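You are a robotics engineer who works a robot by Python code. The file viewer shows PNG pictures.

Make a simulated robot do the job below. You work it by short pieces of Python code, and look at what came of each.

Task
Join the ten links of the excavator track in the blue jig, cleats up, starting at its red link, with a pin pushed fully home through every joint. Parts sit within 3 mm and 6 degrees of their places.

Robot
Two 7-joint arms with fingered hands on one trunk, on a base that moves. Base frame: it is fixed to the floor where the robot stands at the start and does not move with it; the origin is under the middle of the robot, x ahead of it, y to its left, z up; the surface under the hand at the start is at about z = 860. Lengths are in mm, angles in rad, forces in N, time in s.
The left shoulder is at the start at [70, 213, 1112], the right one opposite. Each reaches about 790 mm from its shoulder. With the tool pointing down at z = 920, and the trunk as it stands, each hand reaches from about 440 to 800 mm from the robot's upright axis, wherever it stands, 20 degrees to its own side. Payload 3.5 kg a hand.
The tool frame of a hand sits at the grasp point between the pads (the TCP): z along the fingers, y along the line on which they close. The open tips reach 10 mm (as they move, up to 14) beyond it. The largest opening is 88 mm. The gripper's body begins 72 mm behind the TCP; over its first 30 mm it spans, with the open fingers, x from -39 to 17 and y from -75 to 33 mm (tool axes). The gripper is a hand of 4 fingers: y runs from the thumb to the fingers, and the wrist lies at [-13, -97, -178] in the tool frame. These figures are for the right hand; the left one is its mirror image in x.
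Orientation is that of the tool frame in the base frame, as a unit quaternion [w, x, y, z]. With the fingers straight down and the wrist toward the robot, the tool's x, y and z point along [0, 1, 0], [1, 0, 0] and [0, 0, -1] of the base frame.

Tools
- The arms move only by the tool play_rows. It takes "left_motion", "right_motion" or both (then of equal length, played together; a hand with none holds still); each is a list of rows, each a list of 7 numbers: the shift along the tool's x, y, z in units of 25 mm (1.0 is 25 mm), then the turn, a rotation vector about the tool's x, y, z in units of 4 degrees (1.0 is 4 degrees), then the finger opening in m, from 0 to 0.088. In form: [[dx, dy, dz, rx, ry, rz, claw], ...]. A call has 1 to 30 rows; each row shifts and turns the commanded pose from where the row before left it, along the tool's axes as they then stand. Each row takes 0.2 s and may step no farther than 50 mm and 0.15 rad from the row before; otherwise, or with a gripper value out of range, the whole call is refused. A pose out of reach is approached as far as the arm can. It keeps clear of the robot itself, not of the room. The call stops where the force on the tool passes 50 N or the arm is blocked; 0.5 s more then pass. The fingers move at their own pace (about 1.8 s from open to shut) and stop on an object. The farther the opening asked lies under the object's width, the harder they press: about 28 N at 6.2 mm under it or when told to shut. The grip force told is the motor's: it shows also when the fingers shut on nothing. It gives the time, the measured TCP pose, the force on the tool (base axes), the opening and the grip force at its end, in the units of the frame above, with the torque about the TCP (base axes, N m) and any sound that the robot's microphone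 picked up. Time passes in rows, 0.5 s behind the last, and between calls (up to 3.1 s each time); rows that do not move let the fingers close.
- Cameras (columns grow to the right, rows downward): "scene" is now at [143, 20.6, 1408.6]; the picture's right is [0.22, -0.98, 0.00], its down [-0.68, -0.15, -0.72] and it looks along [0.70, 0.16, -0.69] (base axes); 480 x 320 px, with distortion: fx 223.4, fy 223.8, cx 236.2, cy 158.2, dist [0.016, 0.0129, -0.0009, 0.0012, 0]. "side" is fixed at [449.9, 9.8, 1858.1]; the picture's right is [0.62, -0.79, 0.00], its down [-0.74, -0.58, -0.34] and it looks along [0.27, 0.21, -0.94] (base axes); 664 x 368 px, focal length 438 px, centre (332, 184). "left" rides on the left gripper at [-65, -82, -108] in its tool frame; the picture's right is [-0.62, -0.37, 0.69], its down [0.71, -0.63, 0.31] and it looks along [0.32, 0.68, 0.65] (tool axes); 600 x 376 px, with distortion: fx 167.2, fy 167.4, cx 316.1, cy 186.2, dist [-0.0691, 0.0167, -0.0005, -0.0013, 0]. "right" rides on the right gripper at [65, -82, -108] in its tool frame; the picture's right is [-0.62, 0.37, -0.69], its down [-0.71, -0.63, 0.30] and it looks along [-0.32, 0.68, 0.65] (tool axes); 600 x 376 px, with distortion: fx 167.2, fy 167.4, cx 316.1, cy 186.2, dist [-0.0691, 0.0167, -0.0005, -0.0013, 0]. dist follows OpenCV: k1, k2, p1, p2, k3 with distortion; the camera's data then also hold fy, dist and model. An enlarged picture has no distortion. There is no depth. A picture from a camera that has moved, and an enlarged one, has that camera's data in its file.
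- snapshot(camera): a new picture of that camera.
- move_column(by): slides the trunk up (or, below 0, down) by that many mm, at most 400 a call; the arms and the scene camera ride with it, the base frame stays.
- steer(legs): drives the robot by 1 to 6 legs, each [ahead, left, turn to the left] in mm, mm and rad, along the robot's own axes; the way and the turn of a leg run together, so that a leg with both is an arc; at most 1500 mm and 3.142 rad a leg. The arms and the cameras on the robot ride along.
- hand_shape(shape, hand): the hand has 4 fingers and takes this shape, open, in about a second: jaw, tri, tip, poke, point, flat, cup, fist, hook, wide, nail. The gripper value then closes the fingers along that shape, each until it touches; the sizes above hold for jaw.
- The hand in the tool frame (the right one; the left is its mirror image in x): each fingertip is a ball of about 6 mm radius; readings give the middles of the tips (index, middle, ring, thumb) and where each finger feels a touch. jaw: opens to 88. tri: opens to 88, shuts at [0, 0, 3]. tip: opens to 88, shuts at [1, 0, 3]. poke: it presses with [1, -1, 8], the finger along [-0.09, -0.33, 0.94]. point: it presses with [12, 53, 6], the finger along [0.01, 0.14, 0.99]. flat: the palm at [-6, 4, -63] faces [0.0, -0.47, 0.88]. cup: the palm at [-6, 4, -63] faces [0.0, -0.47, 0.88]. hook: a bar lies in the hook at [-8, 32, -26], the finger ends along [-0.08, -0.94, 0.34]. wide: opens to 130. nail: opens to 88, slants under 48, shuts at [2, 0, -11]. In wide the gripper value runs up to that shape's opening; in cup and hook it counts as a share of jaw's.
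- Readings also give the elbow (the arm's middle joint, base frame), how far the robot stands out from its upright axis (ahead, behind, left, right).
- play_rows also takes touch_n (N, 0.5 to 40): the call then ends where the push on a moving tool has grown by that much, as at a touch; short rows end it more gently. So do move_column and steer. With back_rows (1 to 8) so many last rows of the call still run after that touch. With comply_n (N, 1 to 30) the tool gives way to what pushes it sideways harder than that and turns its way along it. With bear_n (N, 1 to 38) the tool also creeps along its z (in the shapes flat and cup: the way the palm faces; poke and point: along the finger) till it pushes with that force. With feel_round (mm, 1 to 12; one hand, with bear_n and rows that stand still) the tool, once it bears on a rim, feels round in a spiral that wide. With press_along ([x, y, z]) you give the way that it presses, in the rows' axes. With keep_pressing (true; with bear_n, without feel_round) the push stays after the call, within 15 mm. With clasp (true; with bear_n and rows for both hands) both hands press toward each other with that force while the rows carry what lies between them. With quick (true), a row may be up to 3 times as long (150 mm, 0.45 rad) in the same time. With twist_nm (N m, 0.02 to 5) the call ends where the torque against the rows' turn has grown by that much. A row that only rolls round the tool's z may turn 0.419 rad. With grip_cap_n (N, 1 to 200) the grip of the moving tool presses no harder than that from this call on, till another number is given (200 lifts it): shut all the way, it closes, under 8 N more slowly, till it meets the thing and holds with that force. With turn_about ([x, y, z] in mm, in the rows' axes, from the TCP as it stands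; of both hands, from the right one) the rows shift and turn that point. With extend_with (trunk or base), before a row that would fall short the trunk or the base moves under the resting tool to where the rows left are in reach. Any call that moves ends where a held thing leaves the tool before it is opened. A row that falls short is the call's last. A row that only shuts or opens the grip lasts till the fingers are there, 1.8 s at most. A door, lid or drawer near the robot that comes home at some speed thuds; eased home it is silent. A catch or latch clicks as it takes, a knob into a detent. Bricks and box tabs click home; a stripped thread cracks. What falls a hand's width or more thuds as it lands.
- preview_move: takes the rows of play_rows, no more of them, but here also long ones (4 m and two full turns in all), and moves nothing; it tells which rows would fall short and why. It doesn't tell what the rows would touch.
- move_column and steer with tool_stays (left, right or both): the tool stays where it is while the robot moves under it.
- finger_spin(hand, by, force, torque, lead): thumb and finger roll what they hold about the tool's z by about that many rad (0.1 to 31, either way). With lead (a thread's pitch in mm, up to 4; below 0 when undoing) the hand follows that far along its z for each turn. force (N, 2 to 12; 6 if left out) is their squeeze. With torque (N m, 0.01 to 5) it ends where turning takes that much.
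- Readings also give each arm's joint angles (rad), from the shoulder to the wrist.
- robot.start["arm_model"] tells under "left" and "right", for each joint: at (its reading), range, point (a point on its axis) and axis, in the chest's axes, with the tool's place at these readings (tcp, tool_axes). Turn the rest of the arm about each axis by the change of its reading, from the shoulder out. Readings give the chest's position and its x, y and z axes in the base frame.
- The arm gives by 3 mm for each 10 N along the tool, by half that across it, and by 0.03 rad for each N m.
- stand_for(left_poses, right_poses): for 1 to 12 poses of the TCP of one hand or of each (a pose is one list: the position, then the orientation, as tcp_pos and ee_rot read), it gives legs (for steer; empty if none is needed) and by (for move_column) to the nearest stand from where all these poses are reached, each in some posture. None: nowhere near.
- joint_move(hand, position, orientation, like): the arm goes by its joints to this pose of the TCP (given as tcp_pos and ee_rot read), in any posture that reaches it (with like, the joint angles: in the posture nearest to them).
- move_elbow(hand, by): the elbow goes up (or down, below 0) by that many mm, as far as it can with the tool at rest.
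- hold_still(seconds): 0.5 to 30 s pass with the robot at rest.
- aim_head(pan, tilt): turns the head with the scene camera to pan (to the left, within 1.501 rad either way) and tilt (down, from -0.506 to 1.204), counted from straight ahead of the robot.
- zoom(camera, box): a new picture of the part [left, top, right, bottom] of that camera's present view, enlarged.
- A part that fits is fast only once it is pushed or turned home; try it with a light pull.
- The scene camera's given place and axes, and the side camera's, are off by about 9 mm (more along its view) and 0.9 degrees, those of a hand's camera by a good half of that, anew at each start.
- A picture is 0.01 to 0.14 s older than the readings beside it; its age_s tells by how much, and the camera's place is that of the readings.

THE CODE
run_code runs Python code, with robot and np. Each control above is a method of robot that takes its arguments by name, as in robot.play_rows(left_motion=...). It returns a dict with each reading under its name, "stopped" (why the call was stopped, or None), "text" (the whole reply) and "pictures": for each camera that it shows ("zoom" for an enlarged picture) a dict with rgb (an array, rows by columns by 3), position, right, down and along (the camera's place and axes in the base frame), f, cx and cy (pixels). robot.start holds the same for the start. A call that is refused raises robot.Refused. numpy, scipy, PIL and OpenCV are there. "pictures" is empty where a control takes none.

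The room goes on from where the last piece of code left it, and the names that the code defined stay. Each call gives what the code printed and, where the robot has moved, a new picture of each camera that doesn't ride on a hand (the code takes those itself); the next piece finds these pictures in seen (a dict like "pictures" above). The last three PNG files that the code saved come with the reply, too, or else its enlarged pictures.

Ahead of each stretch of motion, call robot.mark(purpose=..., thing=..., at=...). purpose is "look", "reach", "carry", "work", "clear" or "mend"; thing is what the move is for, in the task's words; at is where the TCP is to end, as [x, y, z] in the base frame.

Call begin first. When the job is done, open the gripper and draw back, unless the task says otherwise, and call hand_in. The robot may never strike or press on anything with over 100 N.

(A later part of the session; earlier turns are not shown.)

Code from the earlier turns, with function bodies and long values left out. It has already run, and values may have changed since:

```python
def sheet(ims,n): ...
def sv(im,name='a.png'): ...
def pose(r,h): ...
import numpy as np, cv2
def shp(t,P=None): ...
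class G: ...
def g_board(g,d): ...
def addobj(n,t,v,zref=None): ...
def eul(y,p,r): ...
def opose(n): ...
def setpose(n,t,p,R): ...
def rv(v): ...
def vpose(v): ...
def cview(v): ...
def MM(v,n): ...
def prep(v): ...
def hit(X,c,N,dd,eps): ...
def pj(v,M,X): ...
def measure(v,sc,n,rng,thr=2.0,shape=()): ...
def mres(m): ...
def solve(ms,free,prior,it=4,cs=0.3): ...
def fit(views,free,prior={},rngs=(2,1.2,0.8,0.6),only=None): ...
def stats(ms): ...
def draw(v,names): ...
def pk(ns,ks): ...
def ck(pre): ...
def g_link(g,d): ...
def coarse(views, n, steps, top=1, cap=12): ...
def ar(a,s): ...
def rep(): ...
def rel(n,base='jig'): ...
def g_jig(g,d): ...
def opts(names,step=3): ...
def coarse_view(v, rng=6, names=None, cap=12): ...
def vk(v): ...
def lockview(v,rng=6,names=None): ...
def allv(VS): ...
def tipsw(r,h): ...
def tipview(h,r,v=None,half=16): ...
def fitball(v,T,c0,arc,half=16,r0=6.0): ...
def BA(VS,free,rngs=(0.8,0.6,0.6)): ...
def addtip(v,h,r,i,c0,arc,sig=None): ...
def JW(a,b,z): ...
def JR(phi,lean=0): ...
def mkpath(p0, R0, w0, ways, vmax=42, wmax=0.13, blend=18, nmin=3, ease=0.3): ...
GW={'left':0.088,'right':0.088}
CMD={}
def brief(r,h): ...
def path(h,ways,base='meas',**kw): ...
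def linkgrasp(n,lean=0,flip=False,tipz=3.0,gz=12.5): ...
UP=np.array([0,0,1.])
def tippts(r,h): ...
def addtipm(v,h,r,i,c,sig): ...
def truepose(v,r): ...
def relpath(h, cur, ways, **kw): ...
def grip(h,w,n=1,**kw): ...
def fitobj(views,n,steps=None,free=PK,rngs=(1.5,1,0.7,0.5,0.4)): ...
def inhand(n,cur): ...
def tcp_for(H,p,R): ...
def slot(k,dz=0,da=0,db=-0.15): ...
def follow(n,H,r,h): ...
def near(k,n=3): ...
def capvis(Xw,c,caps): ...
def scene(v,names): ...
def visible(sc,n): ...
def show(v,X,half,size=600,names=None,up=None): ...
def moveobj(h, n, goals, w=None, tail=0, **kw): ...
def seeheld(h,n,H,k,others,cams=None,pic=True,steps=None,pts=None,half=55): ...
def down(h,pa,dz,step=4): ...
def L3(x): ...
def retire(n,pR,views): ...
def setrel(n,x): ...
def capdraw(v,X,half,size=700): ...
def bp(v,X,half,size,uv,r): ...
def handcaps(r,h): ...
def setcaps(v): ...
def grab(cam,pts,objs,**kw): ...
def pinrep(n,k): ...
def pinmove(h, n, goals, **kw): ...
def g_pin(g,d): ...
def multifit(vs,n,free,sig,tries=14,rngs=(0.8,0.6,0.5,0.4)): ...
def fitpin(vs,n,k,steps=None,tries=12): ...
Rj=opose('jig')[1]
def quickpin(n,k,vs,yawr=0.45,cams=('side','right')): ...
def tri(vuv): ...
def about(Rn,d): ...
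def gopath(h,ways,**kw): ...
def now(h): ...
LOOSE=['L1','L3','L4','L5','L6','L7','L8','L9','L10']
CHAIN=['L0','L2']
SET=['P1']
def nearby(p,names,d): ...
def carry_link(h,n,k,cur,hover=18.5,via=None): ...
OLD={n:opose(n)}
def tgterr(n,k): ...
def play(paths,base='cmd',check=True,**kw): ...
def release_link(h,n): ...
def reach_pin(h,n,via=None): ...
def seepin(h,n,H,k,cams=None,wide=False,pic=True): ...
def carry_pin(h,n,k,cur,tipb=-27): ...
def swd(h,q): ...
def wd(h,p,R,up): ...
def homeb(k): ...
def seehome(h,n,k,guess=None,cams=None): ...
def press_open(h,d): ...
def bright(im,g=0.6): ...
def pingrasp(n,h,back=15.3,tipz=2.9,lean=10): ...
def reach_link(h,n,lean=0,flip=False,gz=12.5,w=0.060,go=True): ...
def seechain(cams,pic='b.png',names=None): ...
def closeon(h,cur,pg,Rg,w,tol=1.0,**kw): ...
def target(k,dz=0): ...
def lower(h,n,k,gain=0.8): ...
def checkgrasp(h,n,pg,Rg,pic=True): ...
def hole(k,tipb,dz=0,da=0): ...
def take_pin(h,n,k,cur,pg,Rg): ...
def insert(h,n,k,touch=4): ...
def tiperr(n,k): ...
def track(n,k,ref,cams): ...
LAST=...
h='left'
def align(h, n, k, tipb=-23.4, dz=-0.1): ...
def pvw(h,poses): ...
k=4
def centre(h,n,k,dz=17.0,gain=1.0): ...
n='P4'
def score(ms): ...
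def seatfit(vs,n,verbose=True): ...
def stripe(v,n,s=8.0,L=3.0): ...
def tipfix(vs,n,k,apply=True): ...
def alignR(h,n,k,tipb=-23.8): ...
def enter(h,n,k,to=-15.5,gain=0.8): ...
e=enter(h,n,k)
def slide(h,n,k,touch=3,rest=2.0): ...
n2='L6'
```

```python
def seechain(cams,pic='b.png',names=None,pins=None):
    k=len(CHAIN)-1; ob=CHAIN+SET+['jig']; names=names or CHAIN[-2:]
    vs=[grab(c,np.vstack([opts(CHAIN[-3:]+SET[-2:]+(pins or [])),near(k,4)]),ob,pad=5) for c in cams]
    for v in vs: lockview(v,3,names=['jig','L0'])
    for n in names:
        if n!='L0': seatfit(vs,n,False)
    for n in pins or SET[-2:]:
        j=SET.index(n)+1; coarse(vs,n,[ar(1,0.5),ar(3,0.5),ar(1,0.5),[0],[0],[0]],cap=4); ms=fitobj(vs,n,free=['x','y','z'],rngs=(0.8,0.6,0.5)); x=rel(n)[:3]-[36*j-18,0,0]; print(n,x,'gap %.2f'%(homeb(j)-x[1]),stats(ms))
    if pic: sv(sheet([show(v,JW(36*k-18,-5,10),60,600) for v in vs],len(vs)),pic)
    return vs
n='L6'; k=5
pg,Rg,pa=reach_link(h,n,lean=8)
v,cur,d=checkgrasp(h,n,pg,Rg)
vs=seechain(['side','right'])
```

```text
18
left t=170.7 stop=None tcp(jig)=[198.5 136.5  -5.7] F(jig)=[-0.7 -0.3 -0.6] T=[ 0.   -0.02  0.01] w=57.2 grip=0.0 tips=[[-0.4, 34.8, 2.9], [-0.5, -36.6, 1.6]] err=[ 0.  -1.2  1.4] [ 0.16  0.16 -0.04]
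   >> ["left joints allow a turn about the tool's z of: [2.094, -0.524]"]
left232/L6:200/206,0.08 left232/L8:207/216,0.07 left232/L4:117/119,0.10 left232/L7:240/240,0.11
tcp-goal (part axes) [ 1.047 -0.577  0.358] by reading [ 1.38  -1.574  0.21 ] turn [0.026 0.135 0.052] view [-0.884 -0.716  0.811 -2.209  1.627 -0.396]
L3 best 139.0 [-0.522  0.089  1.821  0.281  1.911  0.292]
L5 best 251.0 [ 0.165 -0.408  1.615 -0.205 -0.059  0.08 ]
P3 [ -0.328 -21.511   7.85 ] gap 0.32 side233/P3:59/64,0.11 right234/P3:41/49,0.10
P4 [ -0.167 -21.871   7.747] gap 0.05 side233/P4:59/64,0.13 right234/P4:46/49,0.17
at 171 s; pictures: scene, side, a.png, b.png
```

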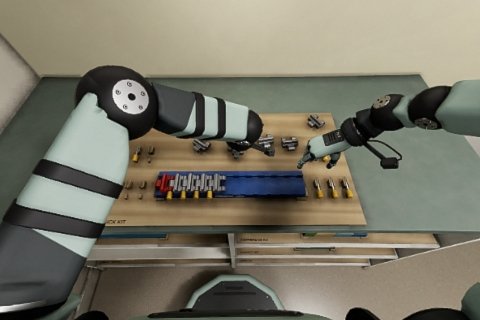

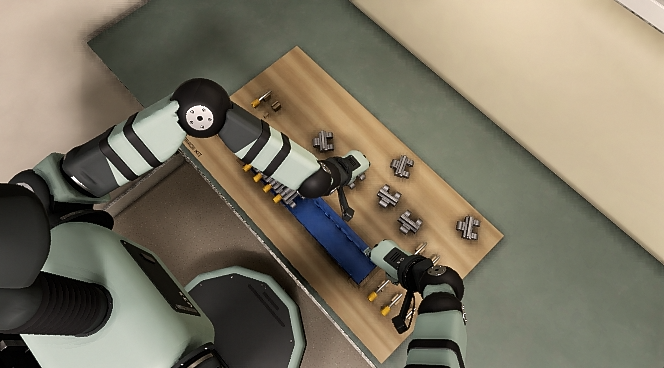

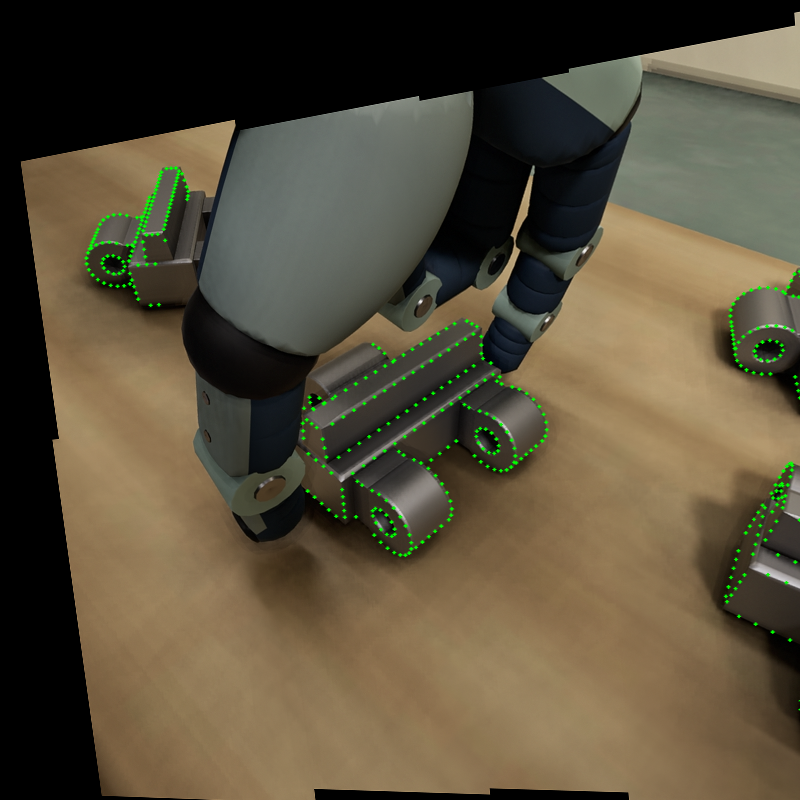

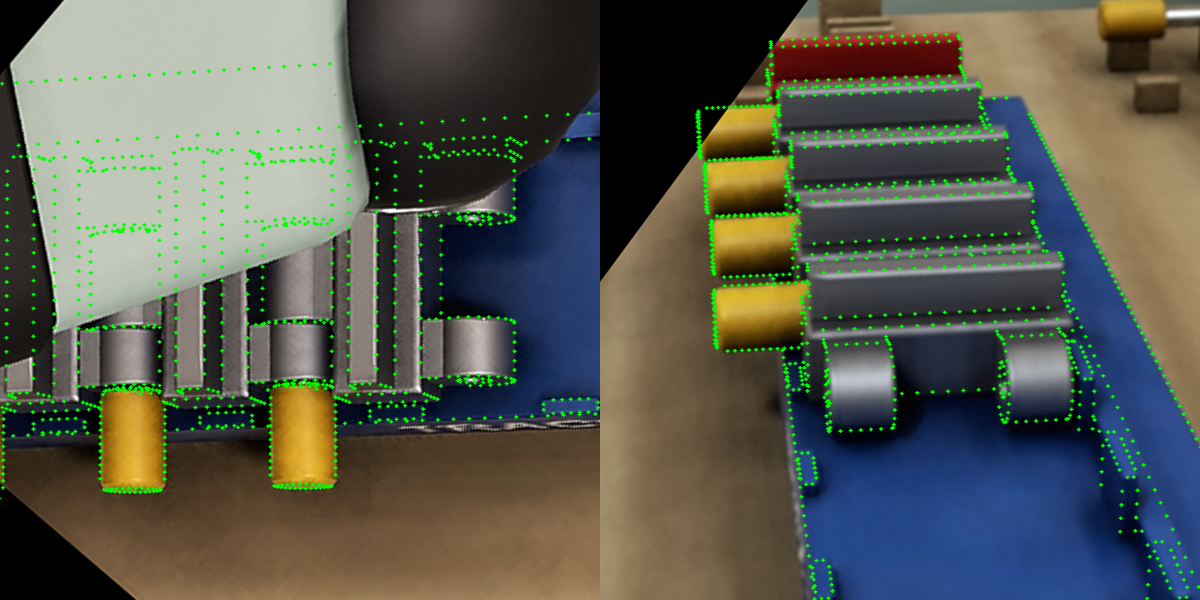

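```python
vs=seechain(['side','scene','right'])
def flatfit(vs,n,z=0.2):
    j=CHAIN.index(n); x=rel(n); setpose(n,'link',JW(36*j,x[1],z),rv([0,0,np.radians(x[3])])@Rj); ms=fitobj(vs,n,free=['x','y','yaw'],rngs=(1,0.7,0.5,0.4)); print(n,'flat',score(ms),rel(n)-[36*j,0,0,0,0,0])
for x in CHAIN[-2:]: flatfit(vs,x)
r,cur=closeon(h,cur,pg,Rg,0.042,tol=1.2)
assert r[h+'_finger_force']>4
OLD[n]=opose(n); LOOSE.remove(n)
def carry_link(h,n,k,cur,hover=18.5,via=None):
    # the link centres itself between the tips as they shut: allow for that
    p,R=opose(n); t=np.array(LAST[h+'_fingertips'],float); mid=(t[0,1]+t[3,1])/2; y=cur[1][:,1]
    off=(p-cur[0])@y; print('link y in hand %.1f, tips middle %.1f'%(off,mid)); setpose(n,'link',p+y*(mid-off)*0.8,R)
    H=inhand(n,cur); ph,Rh=tcp_for(H,*slot(k,hover)); p,R=now(h); w=GW[h]
    robot.mark(purpose='carry',thing='link',at=L3(tcp_for(H,*slot(k))[0]))
    top=ph[2]+20
    ways=[(np.r_[p[:2],top],R,w)]+([(np.r_[(p[:2]+ph[:2])/2,top+5],via,w)] if via is not None else [])+[(np.r_[ph[:2],top],Rh,w),(ph,Rh,w)]
    pa=gopath(h,ways,vmax=38,wmax=0.14,blend=20,ease=0.25); print(len(pa))
    return pa,H
pa,H=carry_link(h,n,k,cur)
r=play({h:pa})
vs=seeheld(h,n,H,k,CHAIN[-3:]+SET[-2:],cams=[h,'side','right']); tgterr(n,k)
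```

```text
L3 best 252.5 [-0.502  0.171  0.278  0.27   0.585 -0.126]
L5 best 397.1 [-0.348 -0.22   0.427 -0.2    0.514  0.043]
P3 [ -0.378 -21.574   7.876] gap 0.38 side235/P3:60/66,0.13 scene236/P3:64/64,0.06 right237/P3:39/49,0.14
P4 [ -0.152 -21.914   7.831] gap 0.17 side235/P4:59/64,0.13 scene236/P4:64/64,0.10 right237/P4:45/49,0.14
L3 flat 245.6 [-0.347  0.212  0.2    0.178  0.     0.   ]
L5 flat 396.7 [-0.254 -0.188  0.2   -0.252  0.     0.   ]
left t=172.0 stop=None tcp(jig)=[198.5 136.6  -5.7] F(jig)=[-0.4 -0.1  0.6] T=[ 0.   -0.01  0.02] w=40.3 grip=7.4 tips=[[-0.2, 28.0, 3.0], [1.4, -28.6, 3.3]] err=[ 0.  -1.1  1.4] [ 0.16  0.16 -0.04]
   >> ['left_touch: [[-0.3, 25.0, 3.3], -, -, [0.8, -24.4, 2.7]]', "left joints allow a turn about the tool's z of: [2.094, -0.524]"]
link y in hand 0.6, tips middle -0.3
8
left t=174.1 stop=None tcp(jig)=[182.9  -0.5  34.2] F(jig)=[-0.4  0.3 -0.9] T=[-0.02  0.04  0.04] w=43.8 grip=8.3 tips=[[-0.2, 28.0, 3.0], [-0.2, -29.1, 3.3]] err=[ 0.7 -0.4  0.4] [ 0.04 -0.07 -0.14]
   >> ['left_touch: [[0.7, 25.2, 2.4], -, -, [0.2, -24.8, 3.1]]', "left joints allow a turn about the tool's z of: [3.142, -0.349]"]
left238/L6:172/176,0.09 side239/L6:75/92,0.08 right240/L6:164/205,0.19
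L6 in jig [179.86   -1.171  18.357   0.119  -0.174  -0.073]
off target [ 0.114 -0.903 18.057] turn (a,b,z) [-0.073 -0.174  0.119]
at 174 s; pictures: scene, side, b.png, a.png
```

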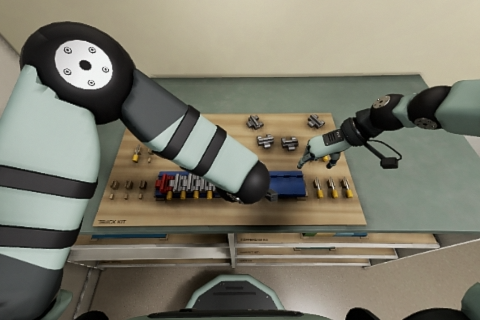

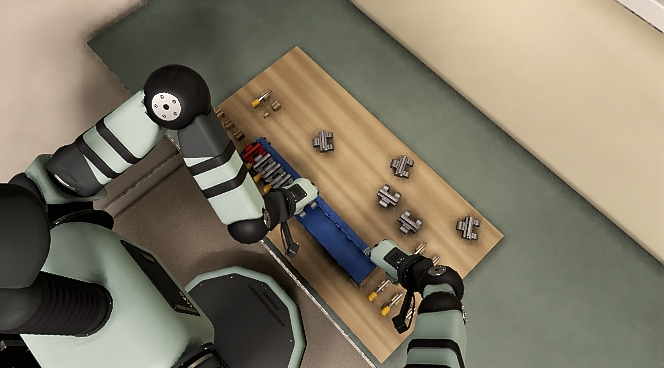

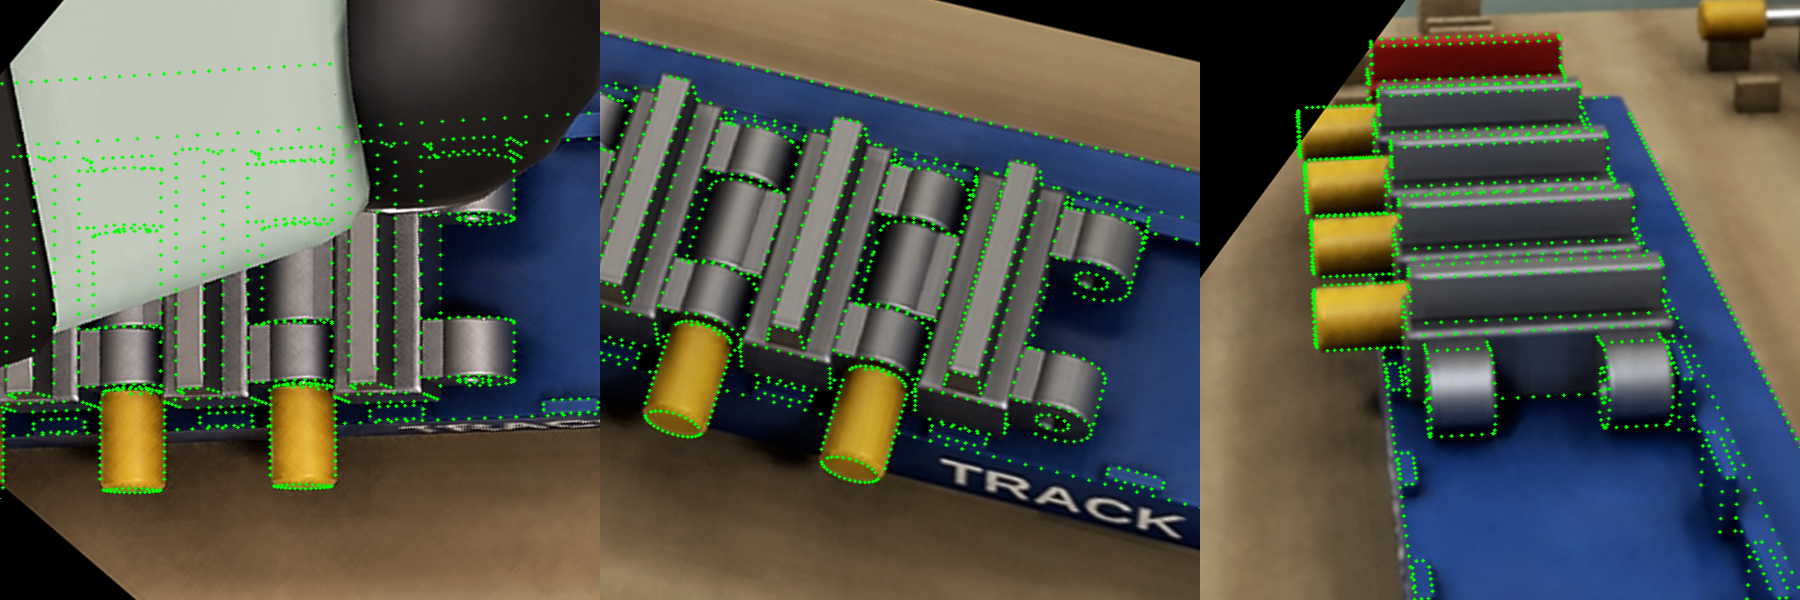

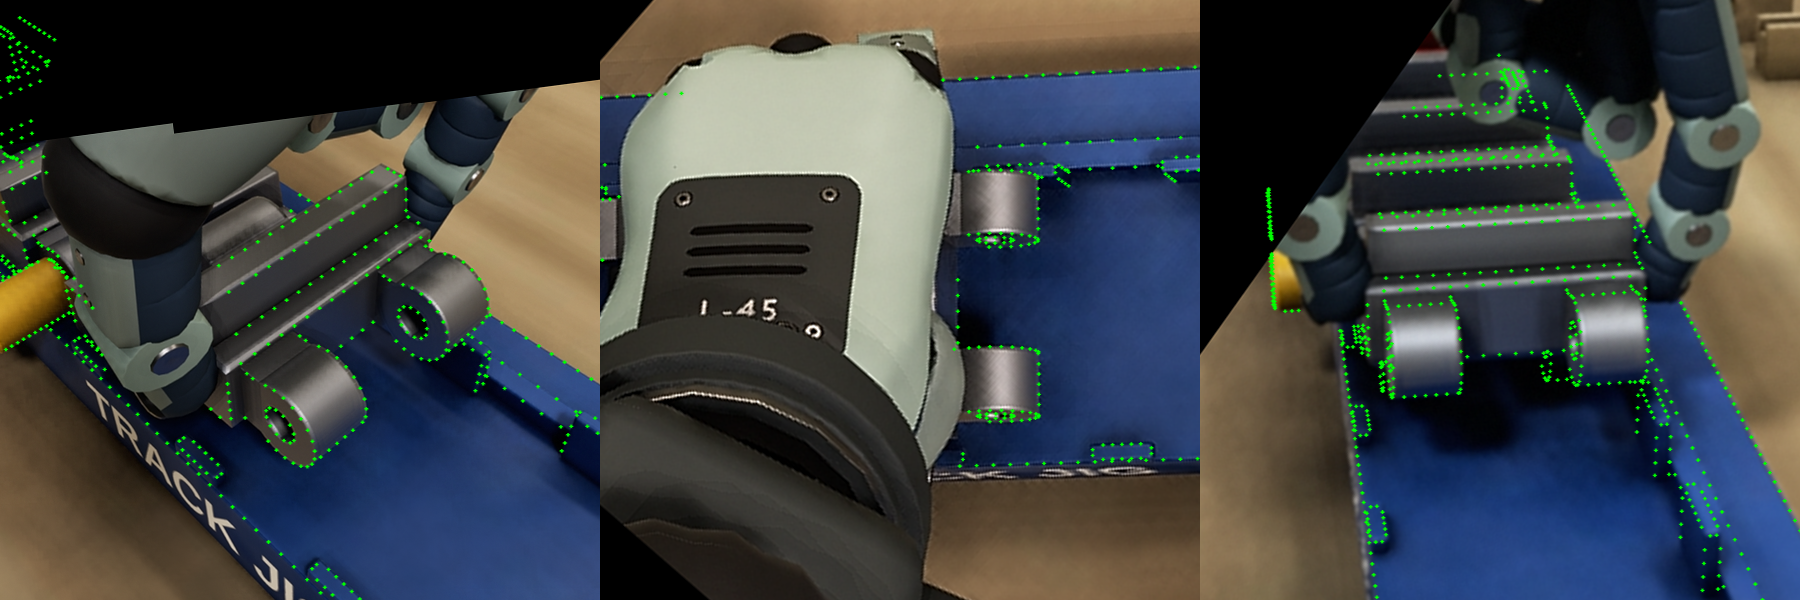

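```python
r,H=lower(h,n,k)
vs=seeheld(h,n,H,k,CHAIN[-3:]+SET[-2:],cams=[h,'side','right']); tgterr(n,k)
```

```text
left t=175.9 stop=stopped in row 6 (left hand): the force on the tool changed by as much as was asked; the commanded pose now lies on the row's line, as far along as the tool got tcp(jig)=[182.6  -1.7  22.8] F(jig)=[ 0.8 -0.4 -0.6] T=[ 0.02  0.04 -0.02] w=43.2 grip=7.0 tips=[[0.7, 26.7, 2.9], [0.3, -28.4, 2.8]] err=[ 0.4 -2.3  8. ] [-0.21  0.26  0.04]
   >> ['left_touch: [[-0.1, 24.2, 3.5], -, -, [0.4, -25.7, 1.5]]', "left joints allow a turn about the tool's z of: [3.142, -0.349]", "stopped in row 6 (left hand): the force on the tool changed by as much as was asked; the commanded pose now lies on the row's line, as far along as the tool got"]
left241/L6:95/170,0.19 side242/L6:69/82,0.13 right243/L6:160/217,0.28
L6 in jig [176.123  -2.443   3.877  -1.127   2.927  -1.137]
off target [-3.623 -2.174  3.577] turn (a,b,z) [-1.108  2.938 -1.097]
at 176 s; pictures: scene, side, a.png
```

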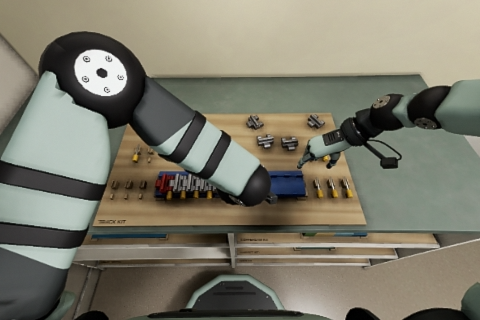

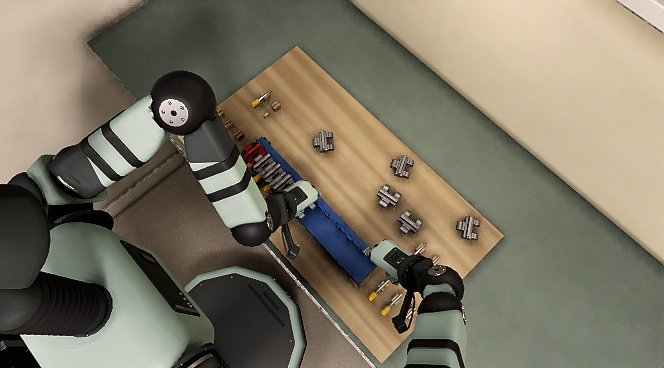

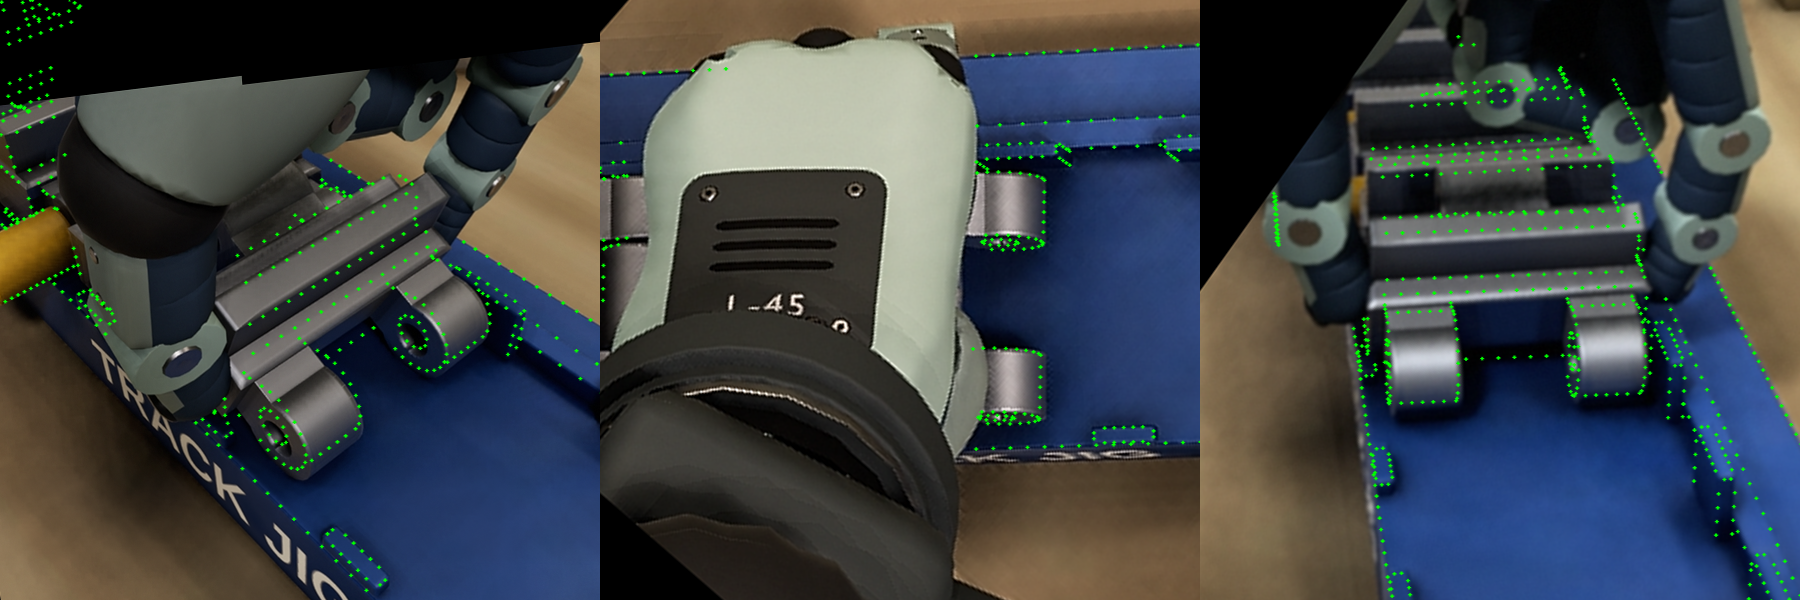

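```python
def tiltfit(vs,n,c,pits=(12,16,20,24,28)):
    out=[]
    for pit in pits:
        R=rv(Rj[:,1]*np.radians(pit))@Rj; setpose(n,'link',c-R@[0,0,12.5],R)
        coarse(vs,n,[ar(3,1),ar(3,1),ar(3,1),ar(0.03,0.03),ar(0.04,0.04),ar(0.03,0.03)]); ms=fitobj(vs,n); out.append((score(ms),opose(n),rel(n),stats(ms))); print(pit,out[-1][0],out[-1][2],out[-1][3])
    b=max(out,key=lambda x:x[0]); setpose(n,'link',*b[1])
tiltfit(vs,n,JW(180,-2,19.5))
sv(sheet([show(v,opose(n)[0]+[0,0,8],55,600) for v in vs]+[show(v,opose(n)[0]+[0,0,8],55,600,names=[]) for v in vs],3),'a.png'); tgterr(n,k)
```

```text
12 262.8 [175.087  -2.385   7.616   0.179  21.135   0.109] left241/L6:161/190,0.11 side242/L6:71/83,0.09 right243/L6:160/219,0.19
16 314.4 [175.206  -2.468   9.299   0.099  25.336   0.111] left241/L6:188/192,0.10 side242/L6:67/85,0.14 right243/L6:195/224,0.18
20 313.6 [175.218  -2.472   9.309   0.107  25.393   0.113] left241/L6:189/192,0.09 side242/L6:66/85,0.15 right243/L6:196/225,0.18
24 313.7 [175.222  -2.468   9.31    0.109  25.386   0.132] left241/L6:189/192,0.09 side242/L6:66/85,0.15 right243/L6:195/225,0.18
28 313.6 [175.222  -2.467   9.313   0.106  25.39    0.133] left241/L6:189/192,0.09 side242/L6:66/85,0.16 right243/L6:196/225,0.18
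off target [-4.54  -2.2    8.999] turn (a,b,z) [ 0.087 25.337  0.073]
at 176 s; pictures: a.png
```

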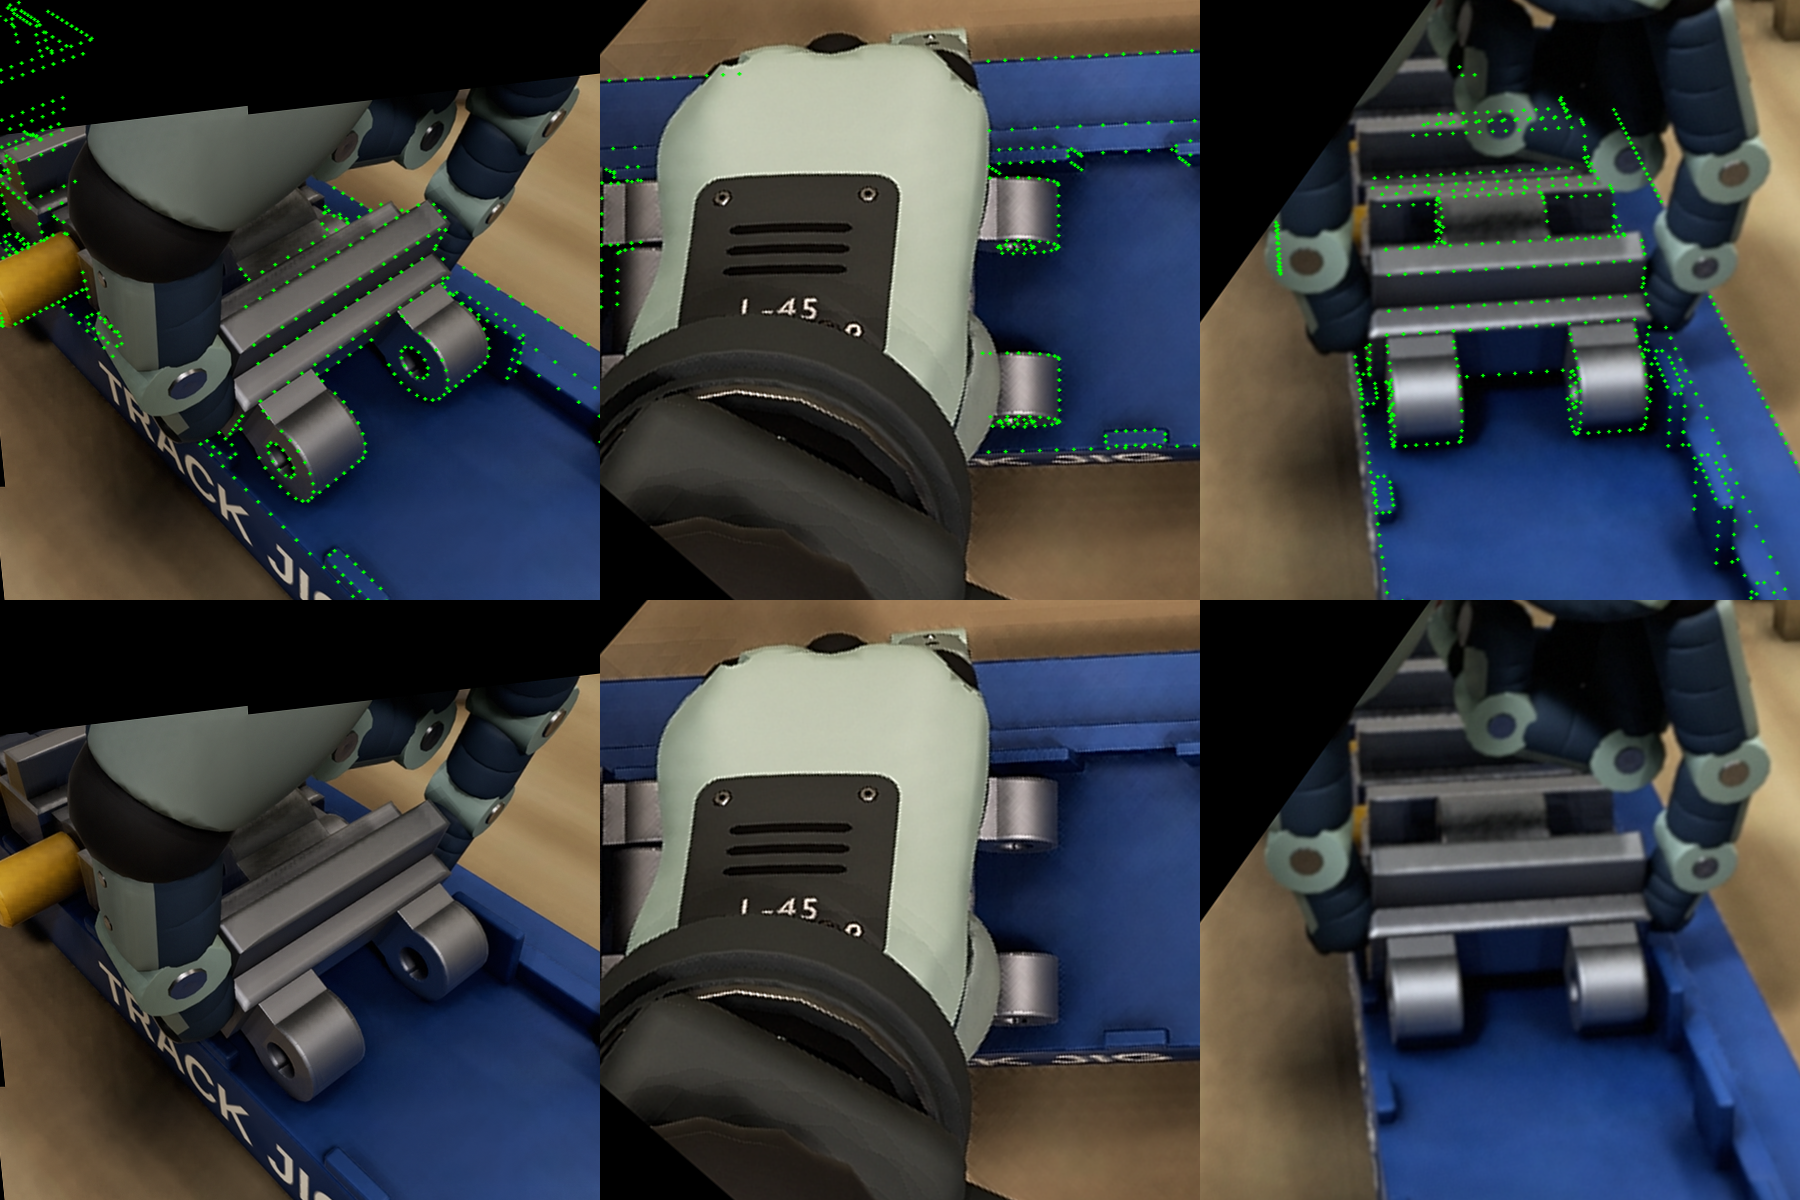

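```python
robot.mark(purpose='mend',thing='link',at=L3(now(h)[0]+Rj@[-0.5,2.2,-8]))
p,R=opose(n); ck_=p+R@[-18,0,8.2]; Rn=rv(-Rj[:,1]*np.radians(10))@R
g=JW(162.0,-0.3,24.7)-Rn@[-18,0,8.2]
pa,H=moveobj(h,n,[(g,Rn)],vmax=4,wmax=0.07,nmin=2,ease=0); print(len(pa))
r=play({h:pa})
vs=seeheld(h,n,H,k,CHAIN[-3:]+SET[-2:],cams=[h,'side','right']); tgterr(n,k); p,R=opose(n); print(Rj.T@(p+R@[-18,0,8.2]-JW(0,0,0)))
for x in CHAIN[-1:]: print(rel(x))
```

```text
3
left t=177.5 stop=None tcp(jig)=[182.3   1.8  25. ] F(jig)=[ 0.  -0.2  0. ] T=[ 0.01 -0.01 -0.01] w=43.2 grip=7.2 tips=[[0.4, 27.5, 3.1], [0.6, -29.4, 2.5]] err=[ 0.6 -1.  -0.2] [0.03 0.27 0.01]
   >> ['left_touch: [[-0.1, 24.2, 2.7], -, -, [1.0, -25.2, 3.2]]', "left joints allow a turn about the tool's z of: [3.316, -1.047]"]
left244/L6:185/191,0.12 side245/L6:139/163,0.08 right246/L6:192/216,0.24
L6 in jig [176.704   1.067  10.503  -0.823  15.569   0.417]
off target [-3.042  1.336 10.203] turn (a,b,z) [ 0.526 15.566 -0.874]
[161.566   1.225  23.233]
[143.746  -0.188   0.2    -0.252   0.      0.   ]
at 177 s; pictures: scene, side, a.png
```

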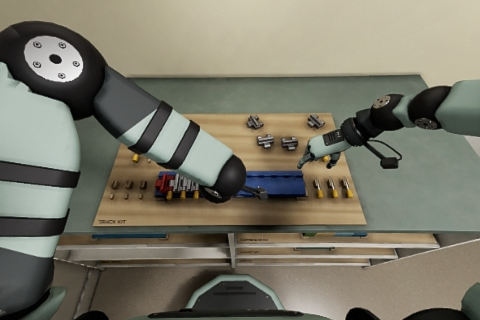

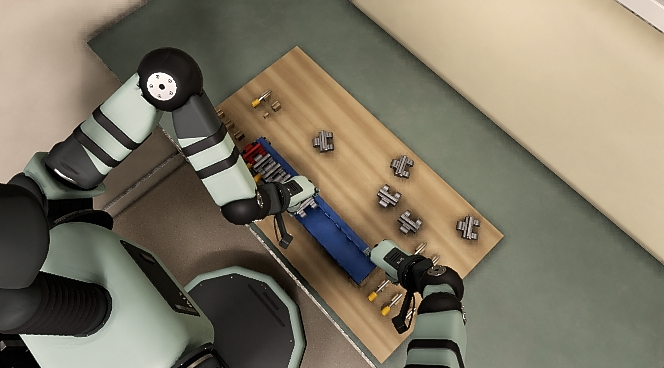

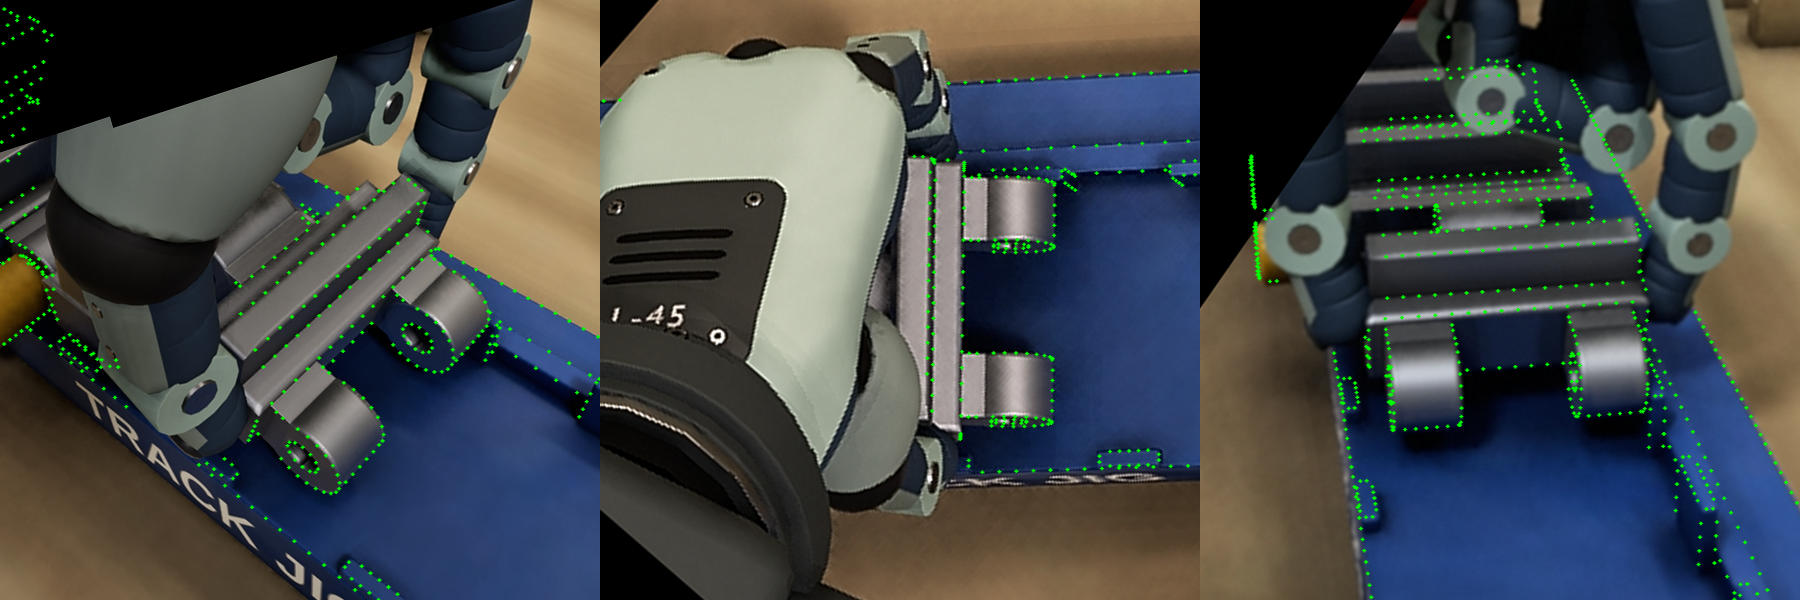

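```python
p,R=opose(n); R0_=rv([0,0,np.radians(0.7)])@R
Rn=rv(-Rj[:,1]*np.radians(5))@R0_
g1=JW(161.8,0.0,23.2)-R0_@[-18,0,8.2]; g2=JW(161.9,0.0,18.2)-Rn@[-18,0,8.2]
pa1,H=moveobj(h,n,[(g1,R0_)],vmax=4,wmax=0.07,nmin=1,ease=0); pa2,H=moveobj(h,n,[(g2,Rn)],vmax=4,wmax=0.07,nmin=1,ease=0)
pa=pa1+mkpath(*pa1[-1],[pa2[-1]],vmax=4,wmax=0.07,nmin=2,ease=0); print(len(pa))
r=play({h:pa})
vs=seeheld(h,n,H,k,CHAIN[-3:]+SET[-2:],cams=[h,'side','right']); tgterr(n,k); p,R=opose(n); print(Rj.T@(p+R@[-18,0,8.2]-JW(0,0,0)))
```

```text
3
left t=178.4 stop=None tcp(jig)=[181.7   1.2  22.8] F(jig)=[ 1.1 -0.6  1.8] T=[ 0.03  0.05 -0.02] w=43.8 grip=6.4 tips=[[-1.2, 28.4, 2.9], [0.6, -29.4, 2.5]] err=[-0.1 -0.6  0.8] [-0.01  0.22 -0.23]
   >> ['left_touch: [[0.0, 25.4, 3.9], -, -, [0.1, -25.7, 2.7]]', "left joints allow a turn about the tool's z of: [3.491, -1.571]"]
left247/L6:114/178,0.14 side248/L6:141/179,0.25 right249/L6:177/222,0.29
L6 in jig [174.457   0.526   4.837  -1.056   8.71    1.182]
off target [-5.289  0.795  4.537] turn (a,b,z) [ 1.26   8.699 -1.144]
[157.905   0.662  15.666]
at 178 s; pictures: scene, side, a.png
```

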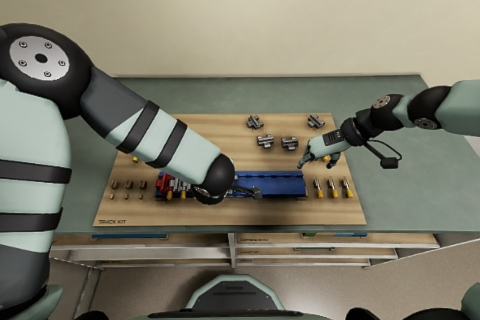

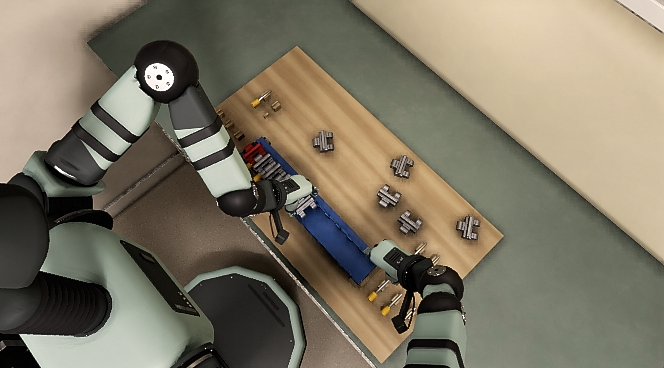

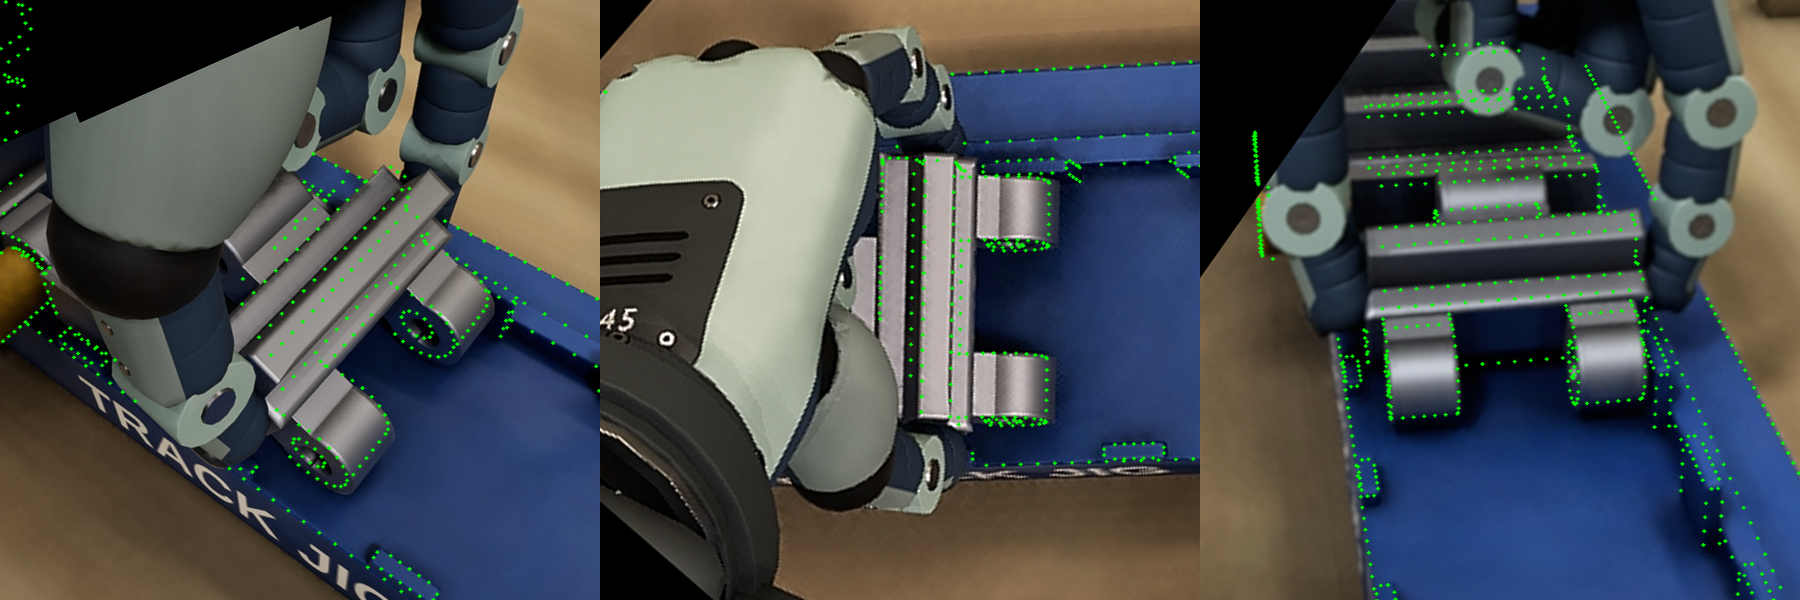

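```python
tiltfit(vs,n,JW(180,0.5,19.5),pits=(18,22,26))
p,R=opose(n); print(Rj.T@(p+R@[-18,0,8.2]-JW(0,0,0)))
print('L5 before',rel('L5')); ms=fitobj(vs,'L5',[[0],ar(1.5,0.5),[0],[0],[0],[0]],free=['x','y','yaw']); print(rel('L5'),stats(ms))
X=JW(162,0,16)
sv(sheet([show(v,X,30,600) for v in vs]+[show(v,X,30,600,names=[]) for v in vs],3),'a.png')
```

```text
18 369.1 [175.47    0.481  10.325  -0.969  27.345   1.556] left247/L6:192/202,0.10 side248/L6:152/168,0.17 right249/L6:203/225,0.19
22 377.0 [175.464   0.478  10.397  -0.986  27.541   1.538] left247/L6:200/205,0.09 side248/L6:154/170,0.17 right249/L6:209/232,0.20
26 377.4 [175.464   0.483  10.397  -0.987  27.542   1.549] left247/L6:200/205,0.10 side248/L6:154/170,0.17 right249/L6:208/232,0.20
[163.292   0.471  25.988]
L5 before [143.746  -0.188   0.2    -0.252   0.      0.   ]
[143.119  -0.15    0.2    -1.71    0.      0.   ] left247/L5:15/15,0.05 right249/L5:22/34,0.28
at 178 s; pictures: a.png
```

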